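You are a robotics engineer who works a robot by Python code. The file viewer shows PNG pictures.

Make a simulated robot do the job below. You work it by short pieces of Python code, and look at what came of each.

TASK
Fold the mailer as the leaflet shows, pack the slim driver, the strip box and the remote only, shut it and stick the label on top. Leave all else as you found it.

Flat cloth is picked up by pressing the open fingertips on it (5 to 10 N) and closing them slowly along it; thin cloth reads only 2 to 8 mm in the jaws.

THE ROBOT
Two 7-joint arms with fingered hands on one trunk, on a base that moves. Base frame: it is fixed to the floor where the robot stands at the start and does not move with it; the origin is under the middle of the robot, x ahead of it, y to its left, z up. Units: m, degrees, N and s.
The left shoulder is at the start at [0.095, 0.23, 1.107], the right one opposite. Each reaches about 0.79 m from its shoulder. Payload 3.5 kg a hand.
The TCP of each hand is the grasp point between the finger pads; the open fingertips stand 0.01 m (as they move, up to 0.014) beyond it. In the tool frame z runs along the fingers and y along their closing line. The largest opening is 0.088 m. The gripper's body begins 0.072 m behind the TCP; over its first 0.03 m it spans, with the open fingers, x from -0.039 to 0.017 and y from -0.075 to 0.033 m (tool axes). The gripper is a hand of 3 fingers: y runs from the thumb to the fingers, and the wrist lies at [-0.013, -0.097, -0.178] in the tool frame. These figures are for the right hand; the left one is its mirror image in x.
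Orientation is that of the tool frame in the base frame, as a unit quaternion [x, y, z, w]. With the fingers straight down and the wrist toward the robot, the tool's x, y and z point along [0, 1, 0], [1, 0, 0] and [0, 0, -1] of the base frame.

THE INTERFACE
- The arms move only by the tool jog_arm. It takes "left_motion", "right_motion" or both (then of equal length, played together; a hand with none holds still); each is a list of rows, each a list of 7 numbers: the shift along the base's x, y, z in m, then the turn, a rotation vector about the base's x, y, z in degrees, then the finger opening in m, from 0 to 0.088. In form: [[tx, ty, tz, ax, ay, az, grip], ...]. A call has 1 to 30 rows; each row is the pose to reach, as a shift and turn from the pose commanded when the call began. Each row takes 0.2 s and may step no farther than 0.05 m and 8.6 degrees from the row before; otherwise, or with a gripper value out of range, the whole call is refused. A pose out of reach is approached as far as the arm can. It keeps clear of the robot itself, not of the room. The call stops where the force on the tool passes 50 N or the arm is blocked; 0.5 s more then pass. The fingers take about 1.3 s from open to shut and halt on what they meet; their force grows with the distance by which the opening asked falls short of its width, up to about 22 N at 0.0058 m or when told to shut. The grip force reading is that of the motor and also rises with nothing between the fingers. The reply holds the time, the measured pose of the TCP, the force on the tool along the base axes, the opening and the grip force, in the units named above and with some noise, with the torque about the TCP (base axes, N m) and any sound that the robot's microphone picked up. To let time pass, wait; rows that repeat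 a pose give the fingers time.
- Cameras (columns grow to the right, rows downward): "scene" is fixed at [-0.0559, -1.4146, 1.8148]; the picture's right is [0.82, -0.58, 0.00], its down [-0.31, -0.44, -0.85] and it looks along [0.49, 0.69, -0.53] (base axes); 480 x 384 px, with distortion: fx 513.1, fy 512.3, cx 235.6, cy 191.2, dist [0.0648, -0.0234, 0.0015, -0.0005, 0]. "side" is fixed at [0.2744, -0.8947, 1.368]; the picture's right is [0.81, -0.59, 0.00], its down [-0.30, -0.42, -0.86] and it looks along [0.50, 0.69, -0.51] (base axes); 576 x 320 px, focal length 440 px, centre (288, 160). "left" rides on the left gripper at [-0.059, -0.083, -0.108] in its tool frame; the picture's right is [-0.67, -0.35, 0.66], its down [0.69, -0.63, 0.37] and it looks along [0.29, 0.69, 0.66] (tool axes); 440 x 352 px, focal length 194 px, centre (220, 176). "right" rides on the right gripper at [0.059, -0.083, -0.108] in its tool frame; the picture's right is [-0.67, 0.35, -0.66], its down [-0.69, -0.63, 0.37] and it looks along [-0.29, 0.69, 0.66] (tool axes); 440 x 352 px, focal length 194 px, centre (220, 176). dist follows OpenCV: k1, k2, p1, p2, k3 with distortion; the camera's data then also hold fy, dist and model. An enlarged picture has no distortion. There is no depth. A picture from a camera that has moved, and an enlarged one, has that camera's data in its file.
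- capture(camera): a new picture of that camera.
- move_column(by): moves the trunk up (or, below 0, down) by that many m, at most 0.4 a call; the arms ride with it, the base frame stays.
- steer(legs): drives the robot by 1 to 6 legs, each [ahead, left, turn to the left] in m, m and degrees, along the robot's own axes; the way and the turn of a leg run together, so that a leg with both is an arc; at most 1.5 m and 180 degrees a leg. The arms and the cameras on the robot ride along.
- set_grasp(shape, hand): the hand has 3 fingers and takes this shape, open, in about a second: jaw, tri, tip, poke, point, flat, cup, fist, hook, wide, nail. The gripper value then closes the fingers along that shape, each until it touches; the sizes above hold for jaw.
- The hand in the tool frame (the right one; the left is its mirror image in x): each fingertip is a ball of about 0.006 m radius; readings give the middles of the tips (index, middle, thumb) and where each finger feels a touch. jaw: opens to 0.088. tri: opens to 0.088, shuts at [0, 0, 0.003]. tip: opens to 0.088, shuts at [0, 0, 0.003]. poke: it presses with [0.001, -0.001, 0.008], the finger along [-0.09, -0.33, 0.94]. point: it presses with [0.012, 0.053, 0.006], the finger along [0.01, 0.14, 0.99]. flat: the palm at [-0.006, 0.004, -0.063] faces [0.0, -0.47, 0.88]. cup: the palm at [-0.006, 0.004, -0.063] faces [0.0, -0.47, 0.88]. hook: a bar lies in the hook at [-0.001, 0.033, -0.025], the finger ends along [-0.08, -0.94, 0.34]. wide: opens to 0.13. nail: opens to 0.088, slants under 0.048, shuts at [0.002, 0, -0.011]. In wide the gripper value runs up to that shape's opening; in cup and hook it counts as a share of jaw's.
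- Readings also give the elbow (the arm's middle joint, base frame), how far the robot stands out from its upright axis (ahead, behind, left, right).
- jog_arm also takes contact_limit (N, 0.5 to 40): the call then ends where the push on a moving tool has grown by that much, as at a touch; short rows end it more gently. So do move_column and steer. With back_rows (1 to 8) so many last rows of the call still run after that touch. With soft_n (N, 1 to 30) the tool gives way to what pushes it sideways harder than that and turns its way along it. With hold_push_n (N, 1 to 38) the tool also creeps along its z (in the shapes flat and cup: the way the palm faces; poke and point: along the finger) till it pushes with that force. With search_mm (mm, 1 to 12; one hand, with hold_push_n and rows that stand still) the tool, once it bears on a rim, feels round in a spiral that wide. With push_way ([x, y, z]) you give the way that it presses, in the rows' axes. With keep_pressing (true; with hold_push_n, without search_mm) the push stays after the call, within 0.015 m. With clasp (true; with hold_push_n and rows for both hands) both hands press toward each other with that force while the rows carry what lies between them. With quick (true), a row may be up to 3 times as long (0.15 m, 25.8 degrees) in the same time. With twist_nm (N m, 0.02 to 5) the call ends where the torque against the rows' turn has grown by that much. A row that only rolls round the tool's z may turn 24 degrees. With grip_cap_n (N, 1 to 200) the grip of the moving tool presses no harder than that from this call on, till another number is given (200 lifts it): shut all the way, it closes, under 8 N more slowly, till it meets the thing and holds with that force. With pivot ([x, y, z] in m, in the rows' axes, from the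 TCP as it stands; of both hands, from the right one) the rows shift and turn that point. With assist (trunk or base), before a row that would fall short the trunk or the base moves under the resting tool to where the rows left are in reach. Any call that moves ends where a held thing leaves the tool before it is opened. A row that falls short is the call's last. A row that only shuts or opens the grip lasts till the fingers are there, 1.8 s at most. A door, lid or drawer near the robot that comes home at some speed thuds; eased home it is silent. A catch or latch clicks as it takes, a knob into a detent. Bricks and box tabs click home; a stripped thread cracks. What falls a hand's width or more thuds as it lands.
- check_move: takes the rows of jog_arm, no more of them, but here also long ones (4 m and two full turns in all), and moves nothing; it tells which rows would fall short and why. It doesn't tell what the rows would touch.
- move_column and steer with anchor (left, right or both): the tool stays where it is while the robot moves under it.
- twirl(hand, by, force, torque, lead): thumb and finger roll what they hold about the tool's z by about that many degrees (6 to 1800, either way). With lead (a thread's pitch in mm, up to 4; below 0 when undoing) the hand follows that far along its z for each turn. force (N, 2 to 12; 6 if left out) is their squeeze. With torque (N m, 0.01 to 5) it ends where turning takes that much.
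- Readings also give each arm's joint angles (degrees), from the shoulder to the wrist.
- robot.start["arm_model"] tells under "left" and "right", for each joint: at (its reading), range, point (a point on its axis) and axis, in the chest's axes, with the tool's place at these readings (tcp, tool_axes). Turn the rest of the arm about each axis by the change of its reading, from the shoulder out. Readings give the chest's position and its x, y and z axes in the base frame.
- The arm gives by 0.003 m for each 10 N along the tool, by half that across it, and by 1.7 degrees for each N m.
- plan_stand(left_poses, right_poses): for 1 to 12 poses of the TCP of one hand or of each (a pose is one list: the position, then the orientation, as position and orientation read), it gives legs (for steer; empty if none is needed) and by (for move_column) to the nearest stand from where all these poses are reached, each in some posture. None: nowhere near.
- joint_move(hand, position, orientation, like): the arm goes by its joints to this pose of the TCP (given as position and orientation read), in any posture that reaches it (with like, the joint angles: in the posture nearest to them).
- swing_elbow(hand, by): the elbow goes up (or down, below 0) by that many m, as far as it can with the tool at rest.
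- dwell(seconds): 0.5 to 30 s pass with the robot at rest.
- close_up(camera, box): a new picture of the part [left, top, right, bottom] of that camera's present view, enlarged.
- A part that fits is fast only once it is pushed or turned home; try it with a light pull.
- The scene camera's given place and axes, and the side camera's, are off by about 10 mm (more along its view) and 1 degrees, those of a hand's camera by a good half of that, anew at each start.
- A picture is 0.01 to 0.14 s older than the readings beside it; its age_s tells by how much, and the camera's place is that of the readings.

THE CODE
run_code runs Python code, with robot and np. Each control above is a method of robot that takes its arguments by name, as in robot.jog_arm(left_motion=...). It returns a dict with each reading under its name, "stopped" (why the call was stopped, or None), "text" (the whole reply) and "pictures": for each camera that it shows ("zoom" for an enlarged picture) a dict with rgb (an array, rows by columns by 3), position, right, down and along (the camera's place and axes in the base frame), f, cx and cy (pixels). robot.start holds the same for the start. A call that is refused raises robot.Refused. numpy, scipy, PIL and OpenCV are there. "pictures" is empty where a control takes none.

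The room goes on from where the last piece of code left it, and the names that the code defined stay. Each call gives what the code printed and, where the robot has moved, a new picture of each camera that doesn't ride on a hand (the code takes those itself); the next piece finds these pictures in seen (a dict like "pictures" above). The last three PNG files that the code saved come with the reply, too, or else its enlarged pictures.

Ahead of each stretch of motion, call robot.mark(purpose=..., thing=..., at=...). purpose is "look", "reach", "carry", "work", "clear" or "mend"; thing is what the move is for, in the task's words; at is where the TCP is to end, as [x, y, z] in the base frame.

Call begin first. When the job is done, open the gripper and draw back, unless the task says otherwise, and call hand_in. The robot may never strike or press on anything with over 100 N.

Request:
begin()

```text
The code runs in /workdir/runs/start0.
time_s: 0.0
left_position: [0.5093, -0.0509, 1.1318]
left_orientation: [0.707, 0.707, -0.001, -0.001]
left_force: [-0.3, 0.5, 0.3]
left_moment: [-0.04, -0.01, 0.01]
left_width: 0.0876
left_gripper_force: 0.0
left_shape: jaw
left_fingertips: [[-0.0047, 0.0494, 0.0026], [0.0092, 0.0499, 0.002], [0.0005, -0.05, 0.0007]]
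left_joint angles: [144.2, 37.9, -92.6, 88.8, -110.9, 93.7, -127.3]
left_elbow: [0.318, 0.2384, 1.3106]
right_position: [0.3928, -0.3988, 0.9112]
right_orientation: [0.707, 0.708, -0.001, 0.0]
right_force: [0.7, 0.5, -0.2]
right_moment: [0.01, 0.01, 0.0]
right_width: 0.0878
right_gripper_force: 0.1
right_shape: jaw
right_fingertips: [[0.0047, 0.0488, 0.0017], [-0.0095, 0.0498, 0.0031], [-0.0003, -0.0499, 0.0011]]
right_joint angles: [18.4, 143.8, -37.9, 136.3, 49.3, -9.7, 89.2]
right_elbow: [0.1049, -0.4324, 1.3094]
trunk travel left (down, up): [-0.164, 0.29]
robot x, y, heading: [0.0032, -0.0, 0.3]
stands out: [0.573, 0.232, 0.303, 0.506]
chest position: [0.0397, -0.0014, 1.0837]
chest axes: [[0.9748, 0.0003, -0.2232], [0.0, 1.0, 0.0014], [0.2232, -0.0014, 0.9748]]
at 0 s; pictures: scene, side
```

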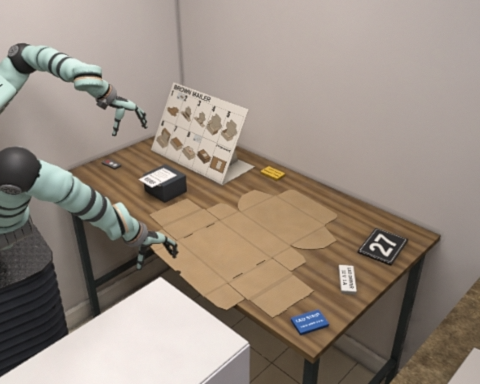

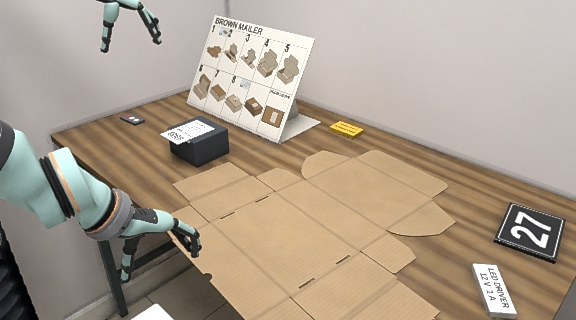

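```python
from PIL import Image
import cv2, json
def save(p,name,scale=1):
    im=Image.fromarray(np.asarray(p['rgb']).astype('uint8'))
    if scale!=1: im=im.resize((int(im.width*scale),int(im.height*scale)),Image.LANCZOS)
    im.save(name)
r=robot.close_up(camera='side',box=[180,5,330,150]); p=r['pictures']['zoom']; print(p['rgb'].shape,{k:v for k,v in p.items() if k!='rgb'}); save(p,'z1.png')
r=robot.close_up(camera='scene',box=[145,78,260,188]); p=r['pictures']['zoom']; save(p,'z2.png')
print(robot.start.keys())
print(robot.start['arm_model'])
print(r['text'])
```

```text
(320, 576, 3) {'position': array([ 0.2744, -0.8947,  1.368 ]), 'right': array([ 0.8093, -0.5874,  0.    ]), 'down': array([-0.3015, -0.4154, -0.8582]), 'along': array([ 0.5042,  0.6945, -0.5133]), 'f': 970.1, 'cx': 360.8, 'cy': 342.1, 'age_s': 0.04}
dict_keys(['stopped', 'text', 'time_s', 'left_position', 'left_orientation', 'left_force', 'left_moment', 'left_width', 'left_gripper_force', 'left_shape', 'left_fingertips', 'left_joint angles', 'left_elbow', 'right_position', 'right_orientation', 'right_force', 'right_moment', 'right_width', 'right_gripper_force', 'right_shape', 'right_fingertips', 'right_joint angles', 'right_elbow', 'trunk travel left (down, up)', 'robot x, y, heading', 'stands out', 'chest position', 'chest axes', 'pictures', 'arm_model'])
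{'left': {'at': [144.25, 37.92, -92.64, 88.75, -110.93, 93.7, -127.3], 'range': [[-66.0, 170.0], [-23.0, 147.0], [-147.0, 147.0], [2.0, 144.0], [-164.0, 164.0], [-164.0, 164.0], [-172.0, 172.0]], 'point': [[0.0365, 0.1746, 0.0004], [0.0481, 0.2313, 0.0348], [0.0972, 0.2417, 0.1099], [0.2189, 0.2379, 0.2844], [0.2578, 0.1534, 0.3077], [0.3075, -0.0346, 0.3063], [0.3496, -0.0346, 0.271]], 'axis': [[0.0006, -0.9558, -0.2942], [-0.8133, -0.1716, 0.5559], [-0.5439, -0.1148, -0.8312], [0.803, 0.2164, -0.5553], [-0.2555, 0.9668, 0.0074], [0.0593, 0.5265, 0.8481], [-0.7663, 0.0013, 0.6425]], 'slides': [False, False, False, False, False, False, False], 'tcp': [0.4419, -0.0475, 0.1549], 'tool_axes': [[-0.0001, 1.0, -0.0021], [0.9743, 0.0005, 0.2253], [0.2253, -0.002, -0.9743]]}, 'right': {'at': [18.41, 143.84, -37.95, 136.3, 49.35, -9.72, 89.25], 'range': [[-66.0, 170.0], [-23.0, 147.0], [-147.0, 147.0], [2.0, 144.0], [-164.0, 164.0], [-164.0, 164.0], [-172.0, 172.0]], 'point': [[0.0364, -0.1715, 0.0009], [0.0427, -0.2386, 0.002], [0.0254, -0.2926, 0.0723], [0.0112, -0.4306, 0.2336], [0.0961, -0.438, 0.1894], [0.2444, -0.4098, 0.0669], [0.2865, -0.4099, 0.0316]], 'axis': [[-0.0012, -0.9549, 0.2969], [-0.9479, -0.0935, -0.3045], [-0.1911, -0.598, 0.7784], [0.382, 0.6852, 0.6201], [0.7629, 0.1449, -0.6301], [0.9397, -0.0099, 0.3417], [0.766, -0.0011, -0.6428]], 'slides': [False, False, False, False, False, False, False], 'tcp': [0.3788, -0.3974, -0.0846], 'tool_axes': [[-0.0006, 1.0, -0.0025], [0.9744, 0.0012, 0.2249], [0.2249, -0.0023, -0.9744]]}}
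3.49 times; it has an f, cx and cy of its own
at 0 s; pictures: z1.png, z2.png
```

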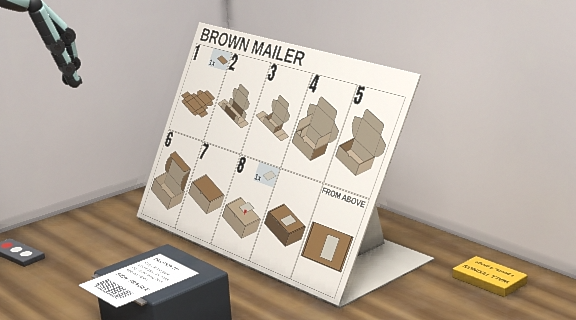

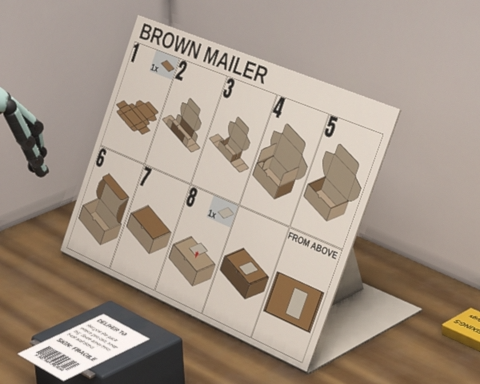

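```python
def cu(cam,box,name=None,scale=1):
    r=robot.close_up(camera=cam,box=box); p=r['pictures']['zoom']
    if name: save(p,name,scale)
    return p
a=cu('side',[200,25,260,75]); b=cu('side',[248,35,312,92]); c=cu('side',[188,65,250,118]); d=cu('side',[235,78,300,135])
save(a,'a.png',2);save(b,'b.png',2);
im=np.vstack([c['rgb'],d['rgb']]); Image.fromarray(im.astype('uint8')).resize((1152,1280),Image.LANCZOS).save('c.png')
```

```text
at 0 s; pictures: a.png, b.png, c.png
```

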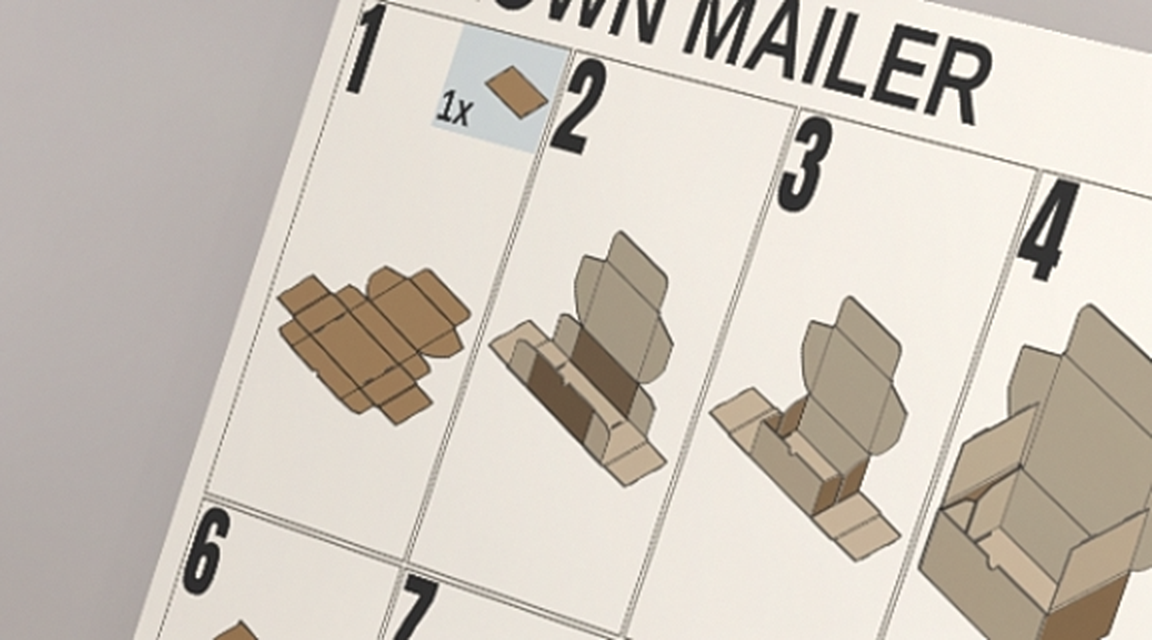

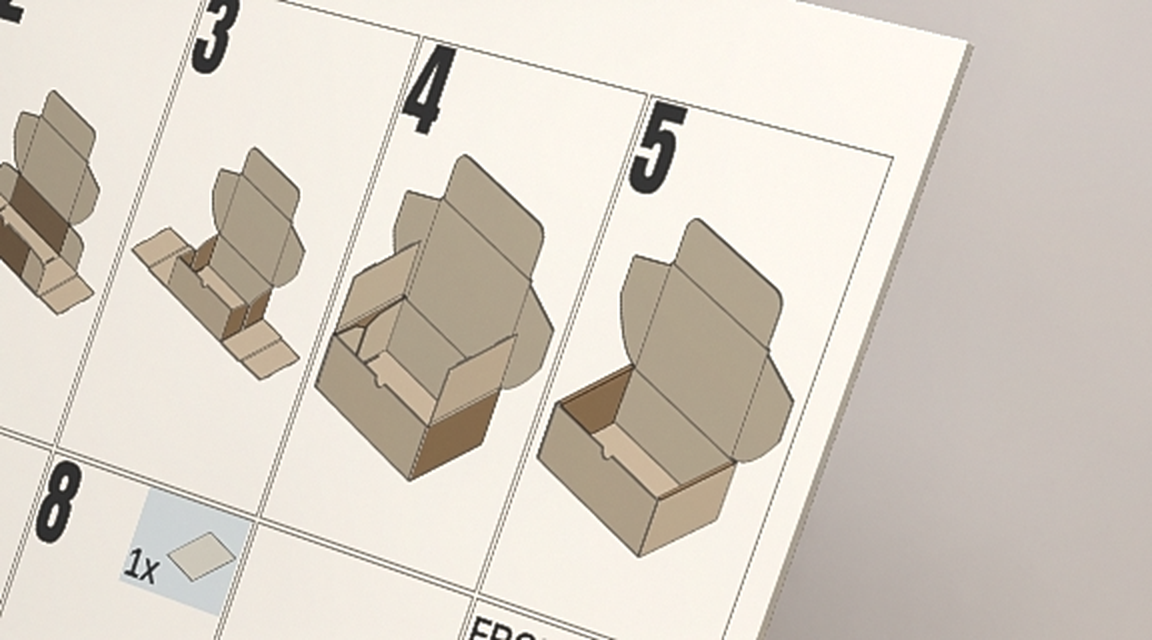

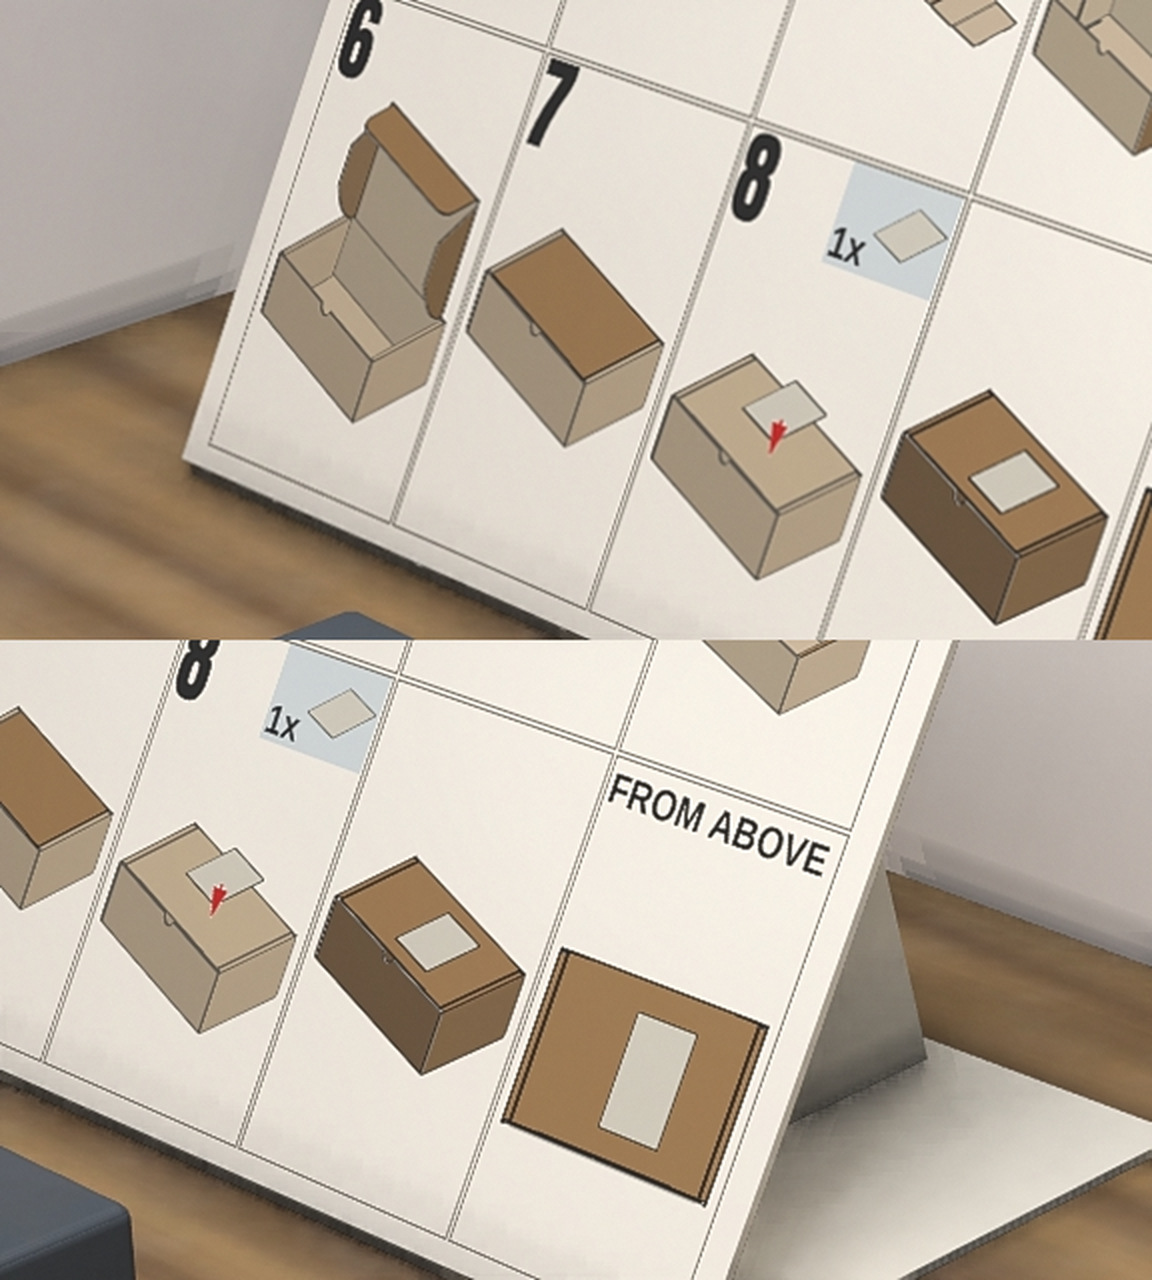

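```python
a=cu('side',[150,130,470,320]); save(a,'a.png',2)
b=cu('scene',[140,170,350,338]); save(b,'b.png',2)
c=cu('scene',[280,215,420,345]); save(c,'c.png',2)
```

```text
at 0 s; pictures: a.png, b.png, c.png
```

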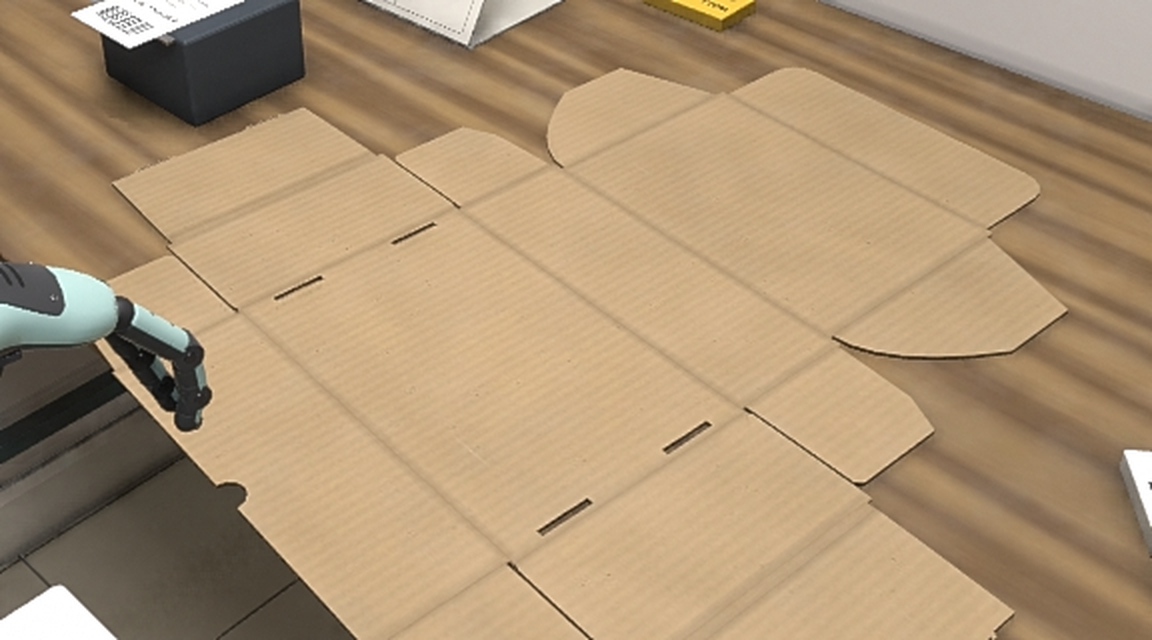

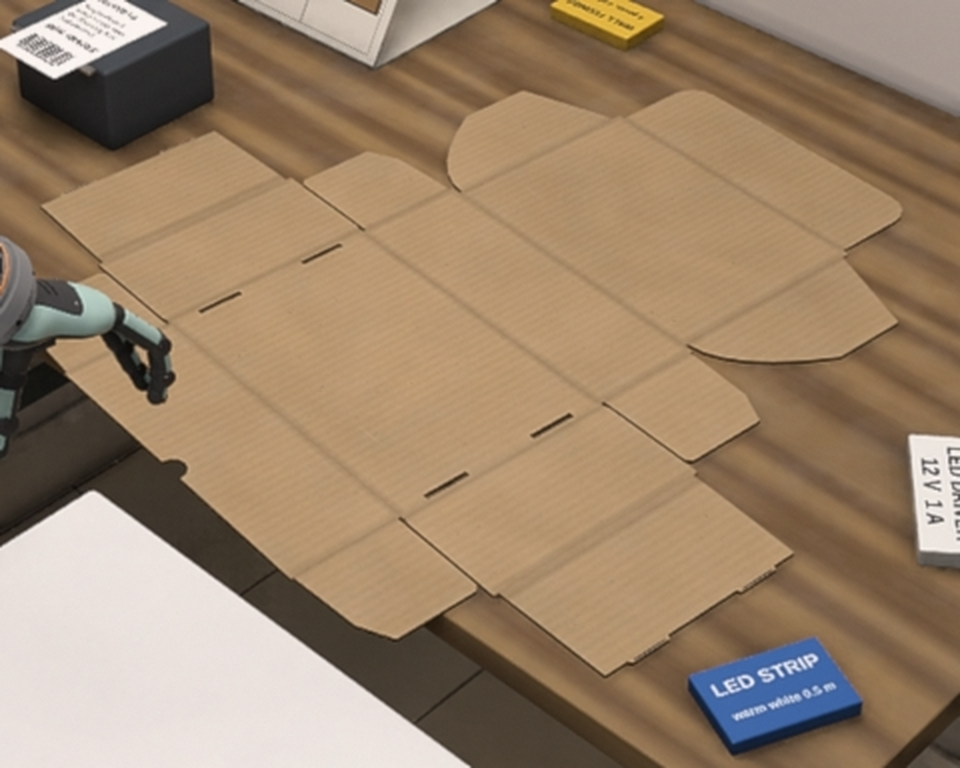

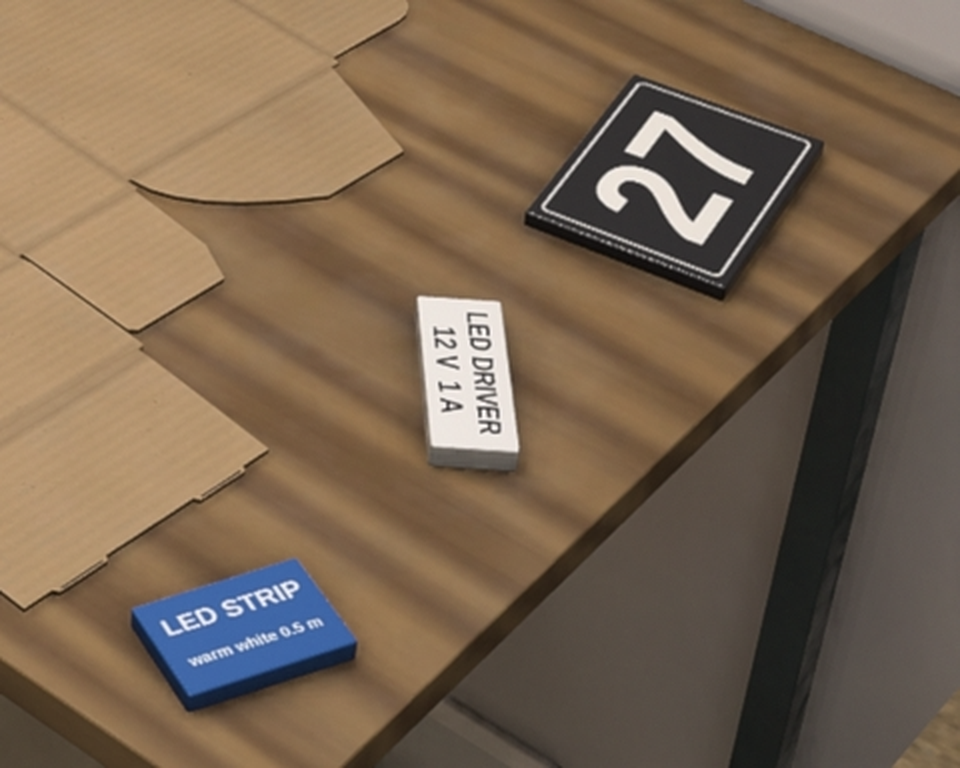

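```python
a=cu('side',[105,100,240,175]); b=cu('side',[315,108,380,148]); 
Image.fromarray(np.vstack([a['rgb'],b['rgb']]).astype('uint8')).resize((1152,1280),Image.LANCZOS).save('a.png')
L=robot.capture(camera='left')['pictures']['left']; R=robot.capture(camera='right')['pictures']['right']
save(L,'b.png',2); save(R,'c.png',2)
print({k:v for k,v in L.items() if k!='rgb'}); print({k:v for k,v in R.items() if k!='rgb'})
print({k:v for k,v in robot.start['pictures']['scene'].items() if k!='rgb'})
```

```text
{'position': array([ 0.427 , -0.1107,  1.241 ]), 'right': array([-0.3489, -0.6686, -0.6567]), 'down': array([-0.6297,  0.6862, -0.364 ]), 'along': array([ 0.6941,  0.2865, -0.6605]), 'f': 193.9, 'cx': 220.0, 'cy': 176.0, 'age_s': 0.041}
{'position': array([ 0.3087, -0.3404,  1.0214]), 'right': array([ 0.3502, -0.6695,  0.655 ]), 'down': array([-0.6292, -0.6863, -0.365 ]), 'along': array([ 0.6939, -0.2843, -0.6616]), 'f': 193.9, 'cx': 220.0, 'cy': 176.0, 'age_s': 0.045}
{'position': array([-0.0559, -1.4146,  1.8148]), 'right': array([ 0.817 , -0.5767,  0.    ]), 'down': array([-0.3072, -0.4353, -0.8463]), 'along': array([ 0.488 ,  0.6914, -0.5328]), 'f': 513.1, 'cx': 235.6, 'cy': 191.2, 'fy': 512.3, 'dist': array([ 0.0648, -0.0234,  0.0015, -0.0005,  0.    ]), 'model': 'radial', 'age_s': 0.049}
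at 0 s; pictures: a.png, b.png, c.png
```

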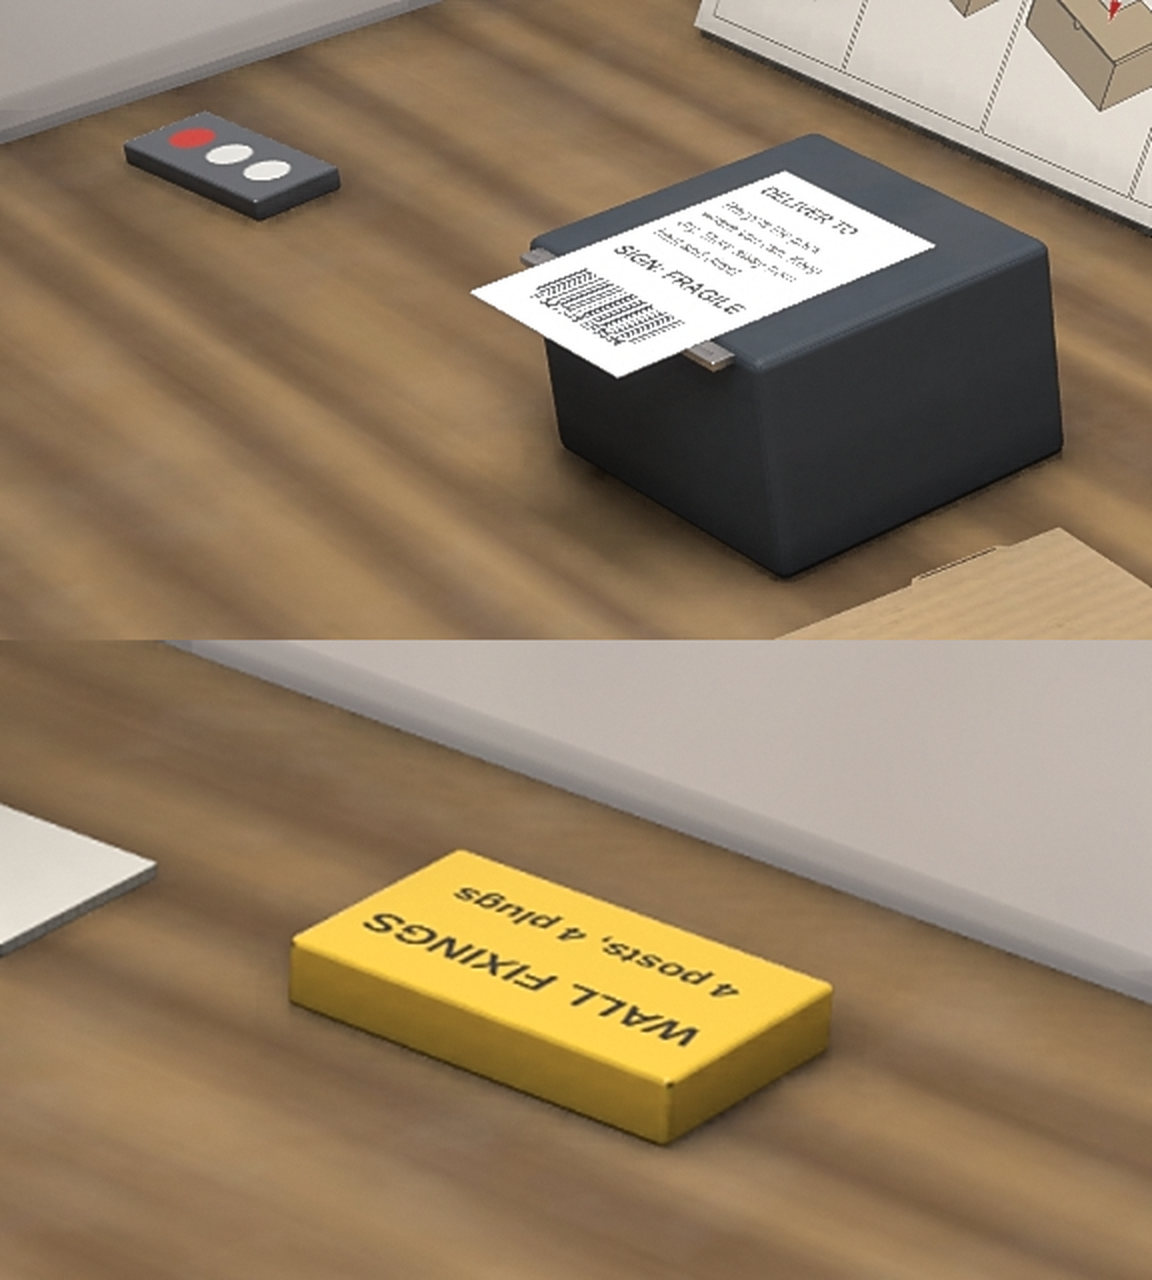

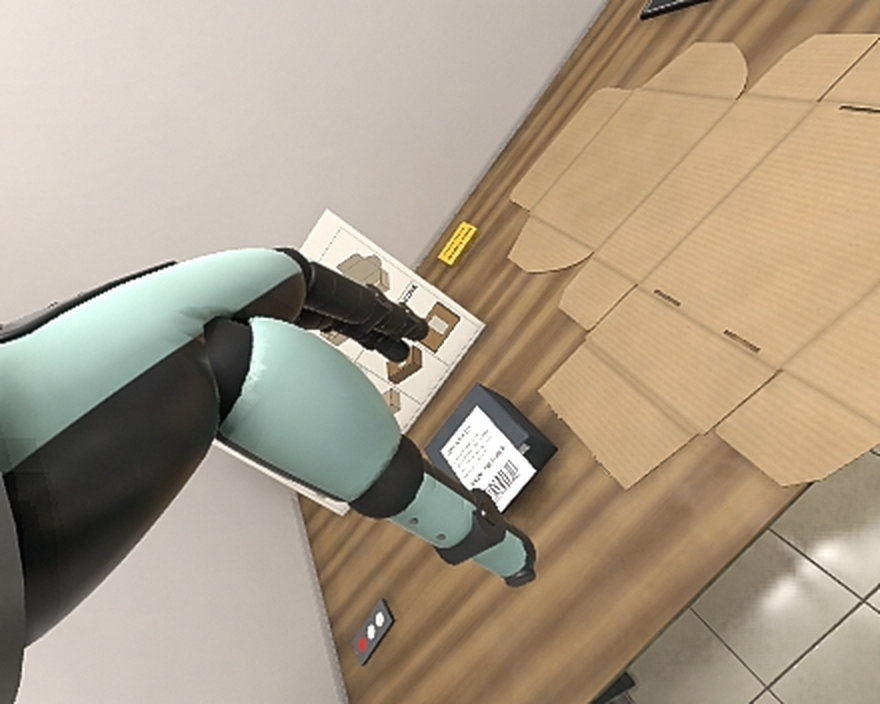

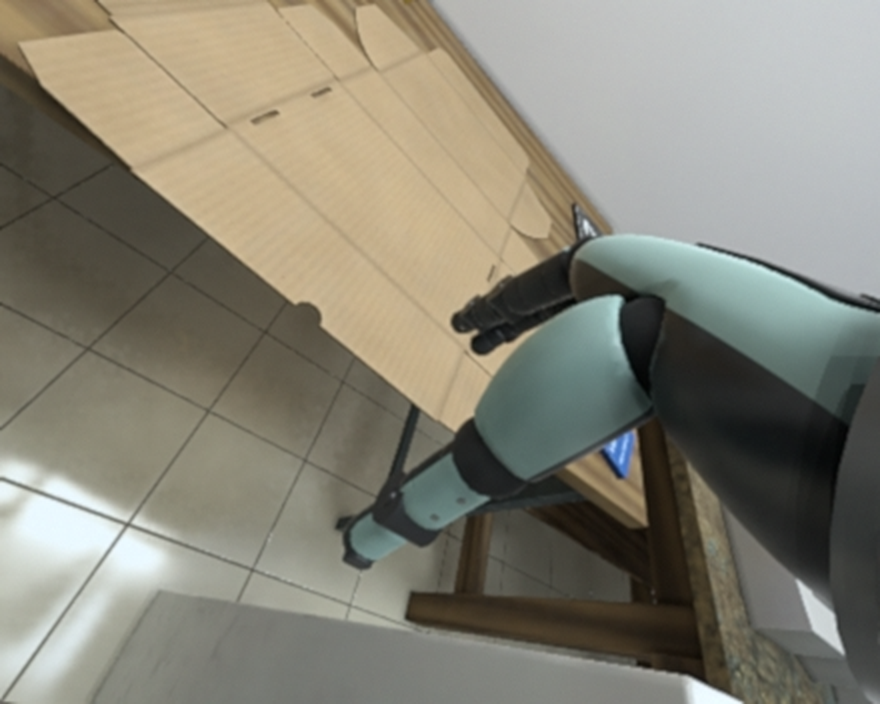

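```python
import pickle, time
from scipy.spatial.transform import Rotation as Rot
np.set_printoptions(precision=4,suppress=True,linewidth=160)
SIZE={'scene':(480,384),'side':(576,320),'left':(440,352),'right':(440,352)}
F0={'scene':(513.1,235.6,191.2),'side':(440.,288.,160.),'left':(193.9,220.,176.),'right':(193.9,220.,176.)}
def mosaic(cam,box=None,k=4.0):
    # stitched undistorted picture at k times the resolution
    W,H=SIZE[cam]; f,cx,cy=F0[cam]
    if box is None: box=[0,0,W,H]
    x0,y0,x1,y1=box
    tw,th=W/k,H/k
    nx=max(1,int(np.ceil((x1-x0)/(tw*0.92)))); ny=max(1,int(np.ceil((y1-y0)/(th*0.92))))
    xs=np.linspace(x0,max(x0,x1-tw),nx) if nx>1 else [min(max(0,(x0+x1-tw)/2),W-tw)]
    ys=np.linspace(y0,max(y0,y1-th),ny) if ny>1 else [min(max(0,(y0+y1-th)/2),H-th)]
    OW,OH=int((x1-x0)*k),int((y1-y0)*k)
    F=f*k; CX=(cx-x0)*k; CY=(cy-y0)*k
    out=np.zeros((OH,OW,3),np.float32); wt=np.zeros((OH,OW),np.float32)
    for y in ys:
        for x in xs:
            p=robot.close_up(camera=cam,box=[float(x),float(y),float(min(W,x+tw)),float(min(H,y+th))])['pictures']['zoom']
            s=F/p['f']
            M=np.array([[s,0,CX-s*p['cx']+0.5*s-0.5],[0,s,CY-s*p['cy']+0.5*s-0.5]])
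            im=p['rgb'].astype(np.float32)
            h,w=im.shape[:2]
            wy=np.minimum(np.arange(h)+1,h-np.arange(h))[:,None]; wx=np.minimum(np.arange(w)+1,w-np.arange(w))[None,:]
            ww=np.minimum(wx,wy).astype(np.float32)**2
            wi=cv2.warpAffine(ww,M,(OW,OH),flags=cv2.INTER_LINEAR)
            out+=cv2.warpAffine(im,M,(OW,OH),flags=cv2.INTER_CUBIC,borderMode=cv2.BORDER_REPLICATE)*wi[...,None]; wt+=wi
    out/=np.maximum(wt,1e-6)[...,None]
    return dict(rgb=np.clip(out,0,255).astype('uint8'),position=np.array(p['position']),right=np.array(p['right']),down=np.array(p['down']),along=np.array(p['along']),f=F,cx=CX,cy=CY,cam=cam)
t=time.time()
M0={}
M0['side']=mosaic('side',k=4); print(time.time()-t)
M0['scene']=mosaic('scene',[0,30,460,384],k=5); print(time.time()-t)
M0['left']=mosaic('left',k=4); M0['right']=mosaic('right',k=3); print(time.time()-t)
pickle.dump(M0,open('M0.pkl','wb'))
save(M0['side'],'a.png');save(M0['scene'],'b.png');save(M0['left'],'c.png')
```

```text
22.43334174156189
57.44068217277527
80.16704392433167
at 0 s; pictures: c.png
```

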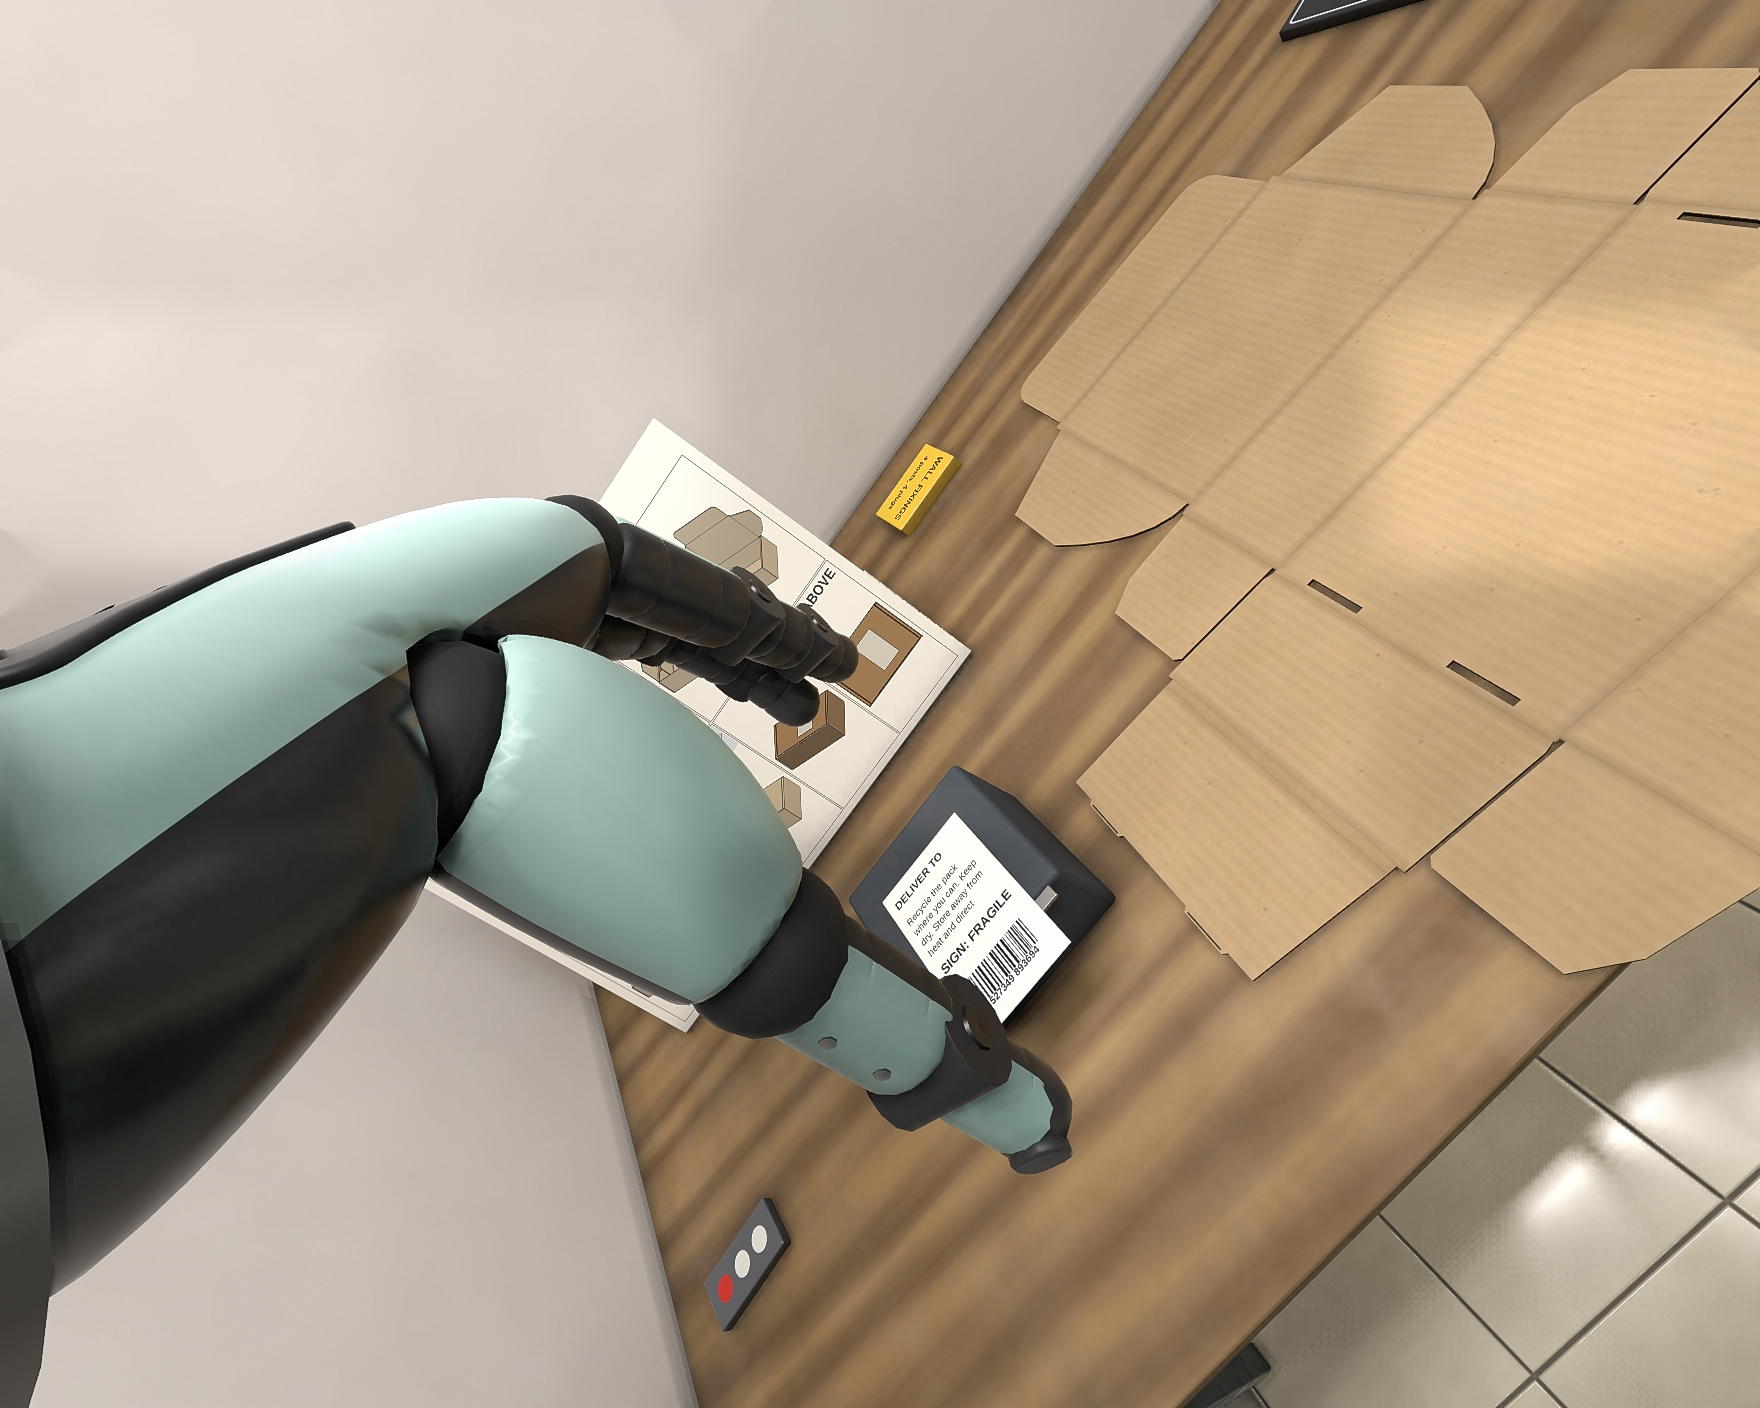

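```python
import os
print(os.listdir('.'), os.cpu_count())
save(M0['right'],'d.png')
```

```text
['now.json', '.link', 'M0.pkl', '.new', 'a.png', '.mark', 'c.png', '.shown', 'z1.png', 'printed.txt', 'pics', 'z2.png', 'b.png'] 2
at 0 s; pictures: d.png
```

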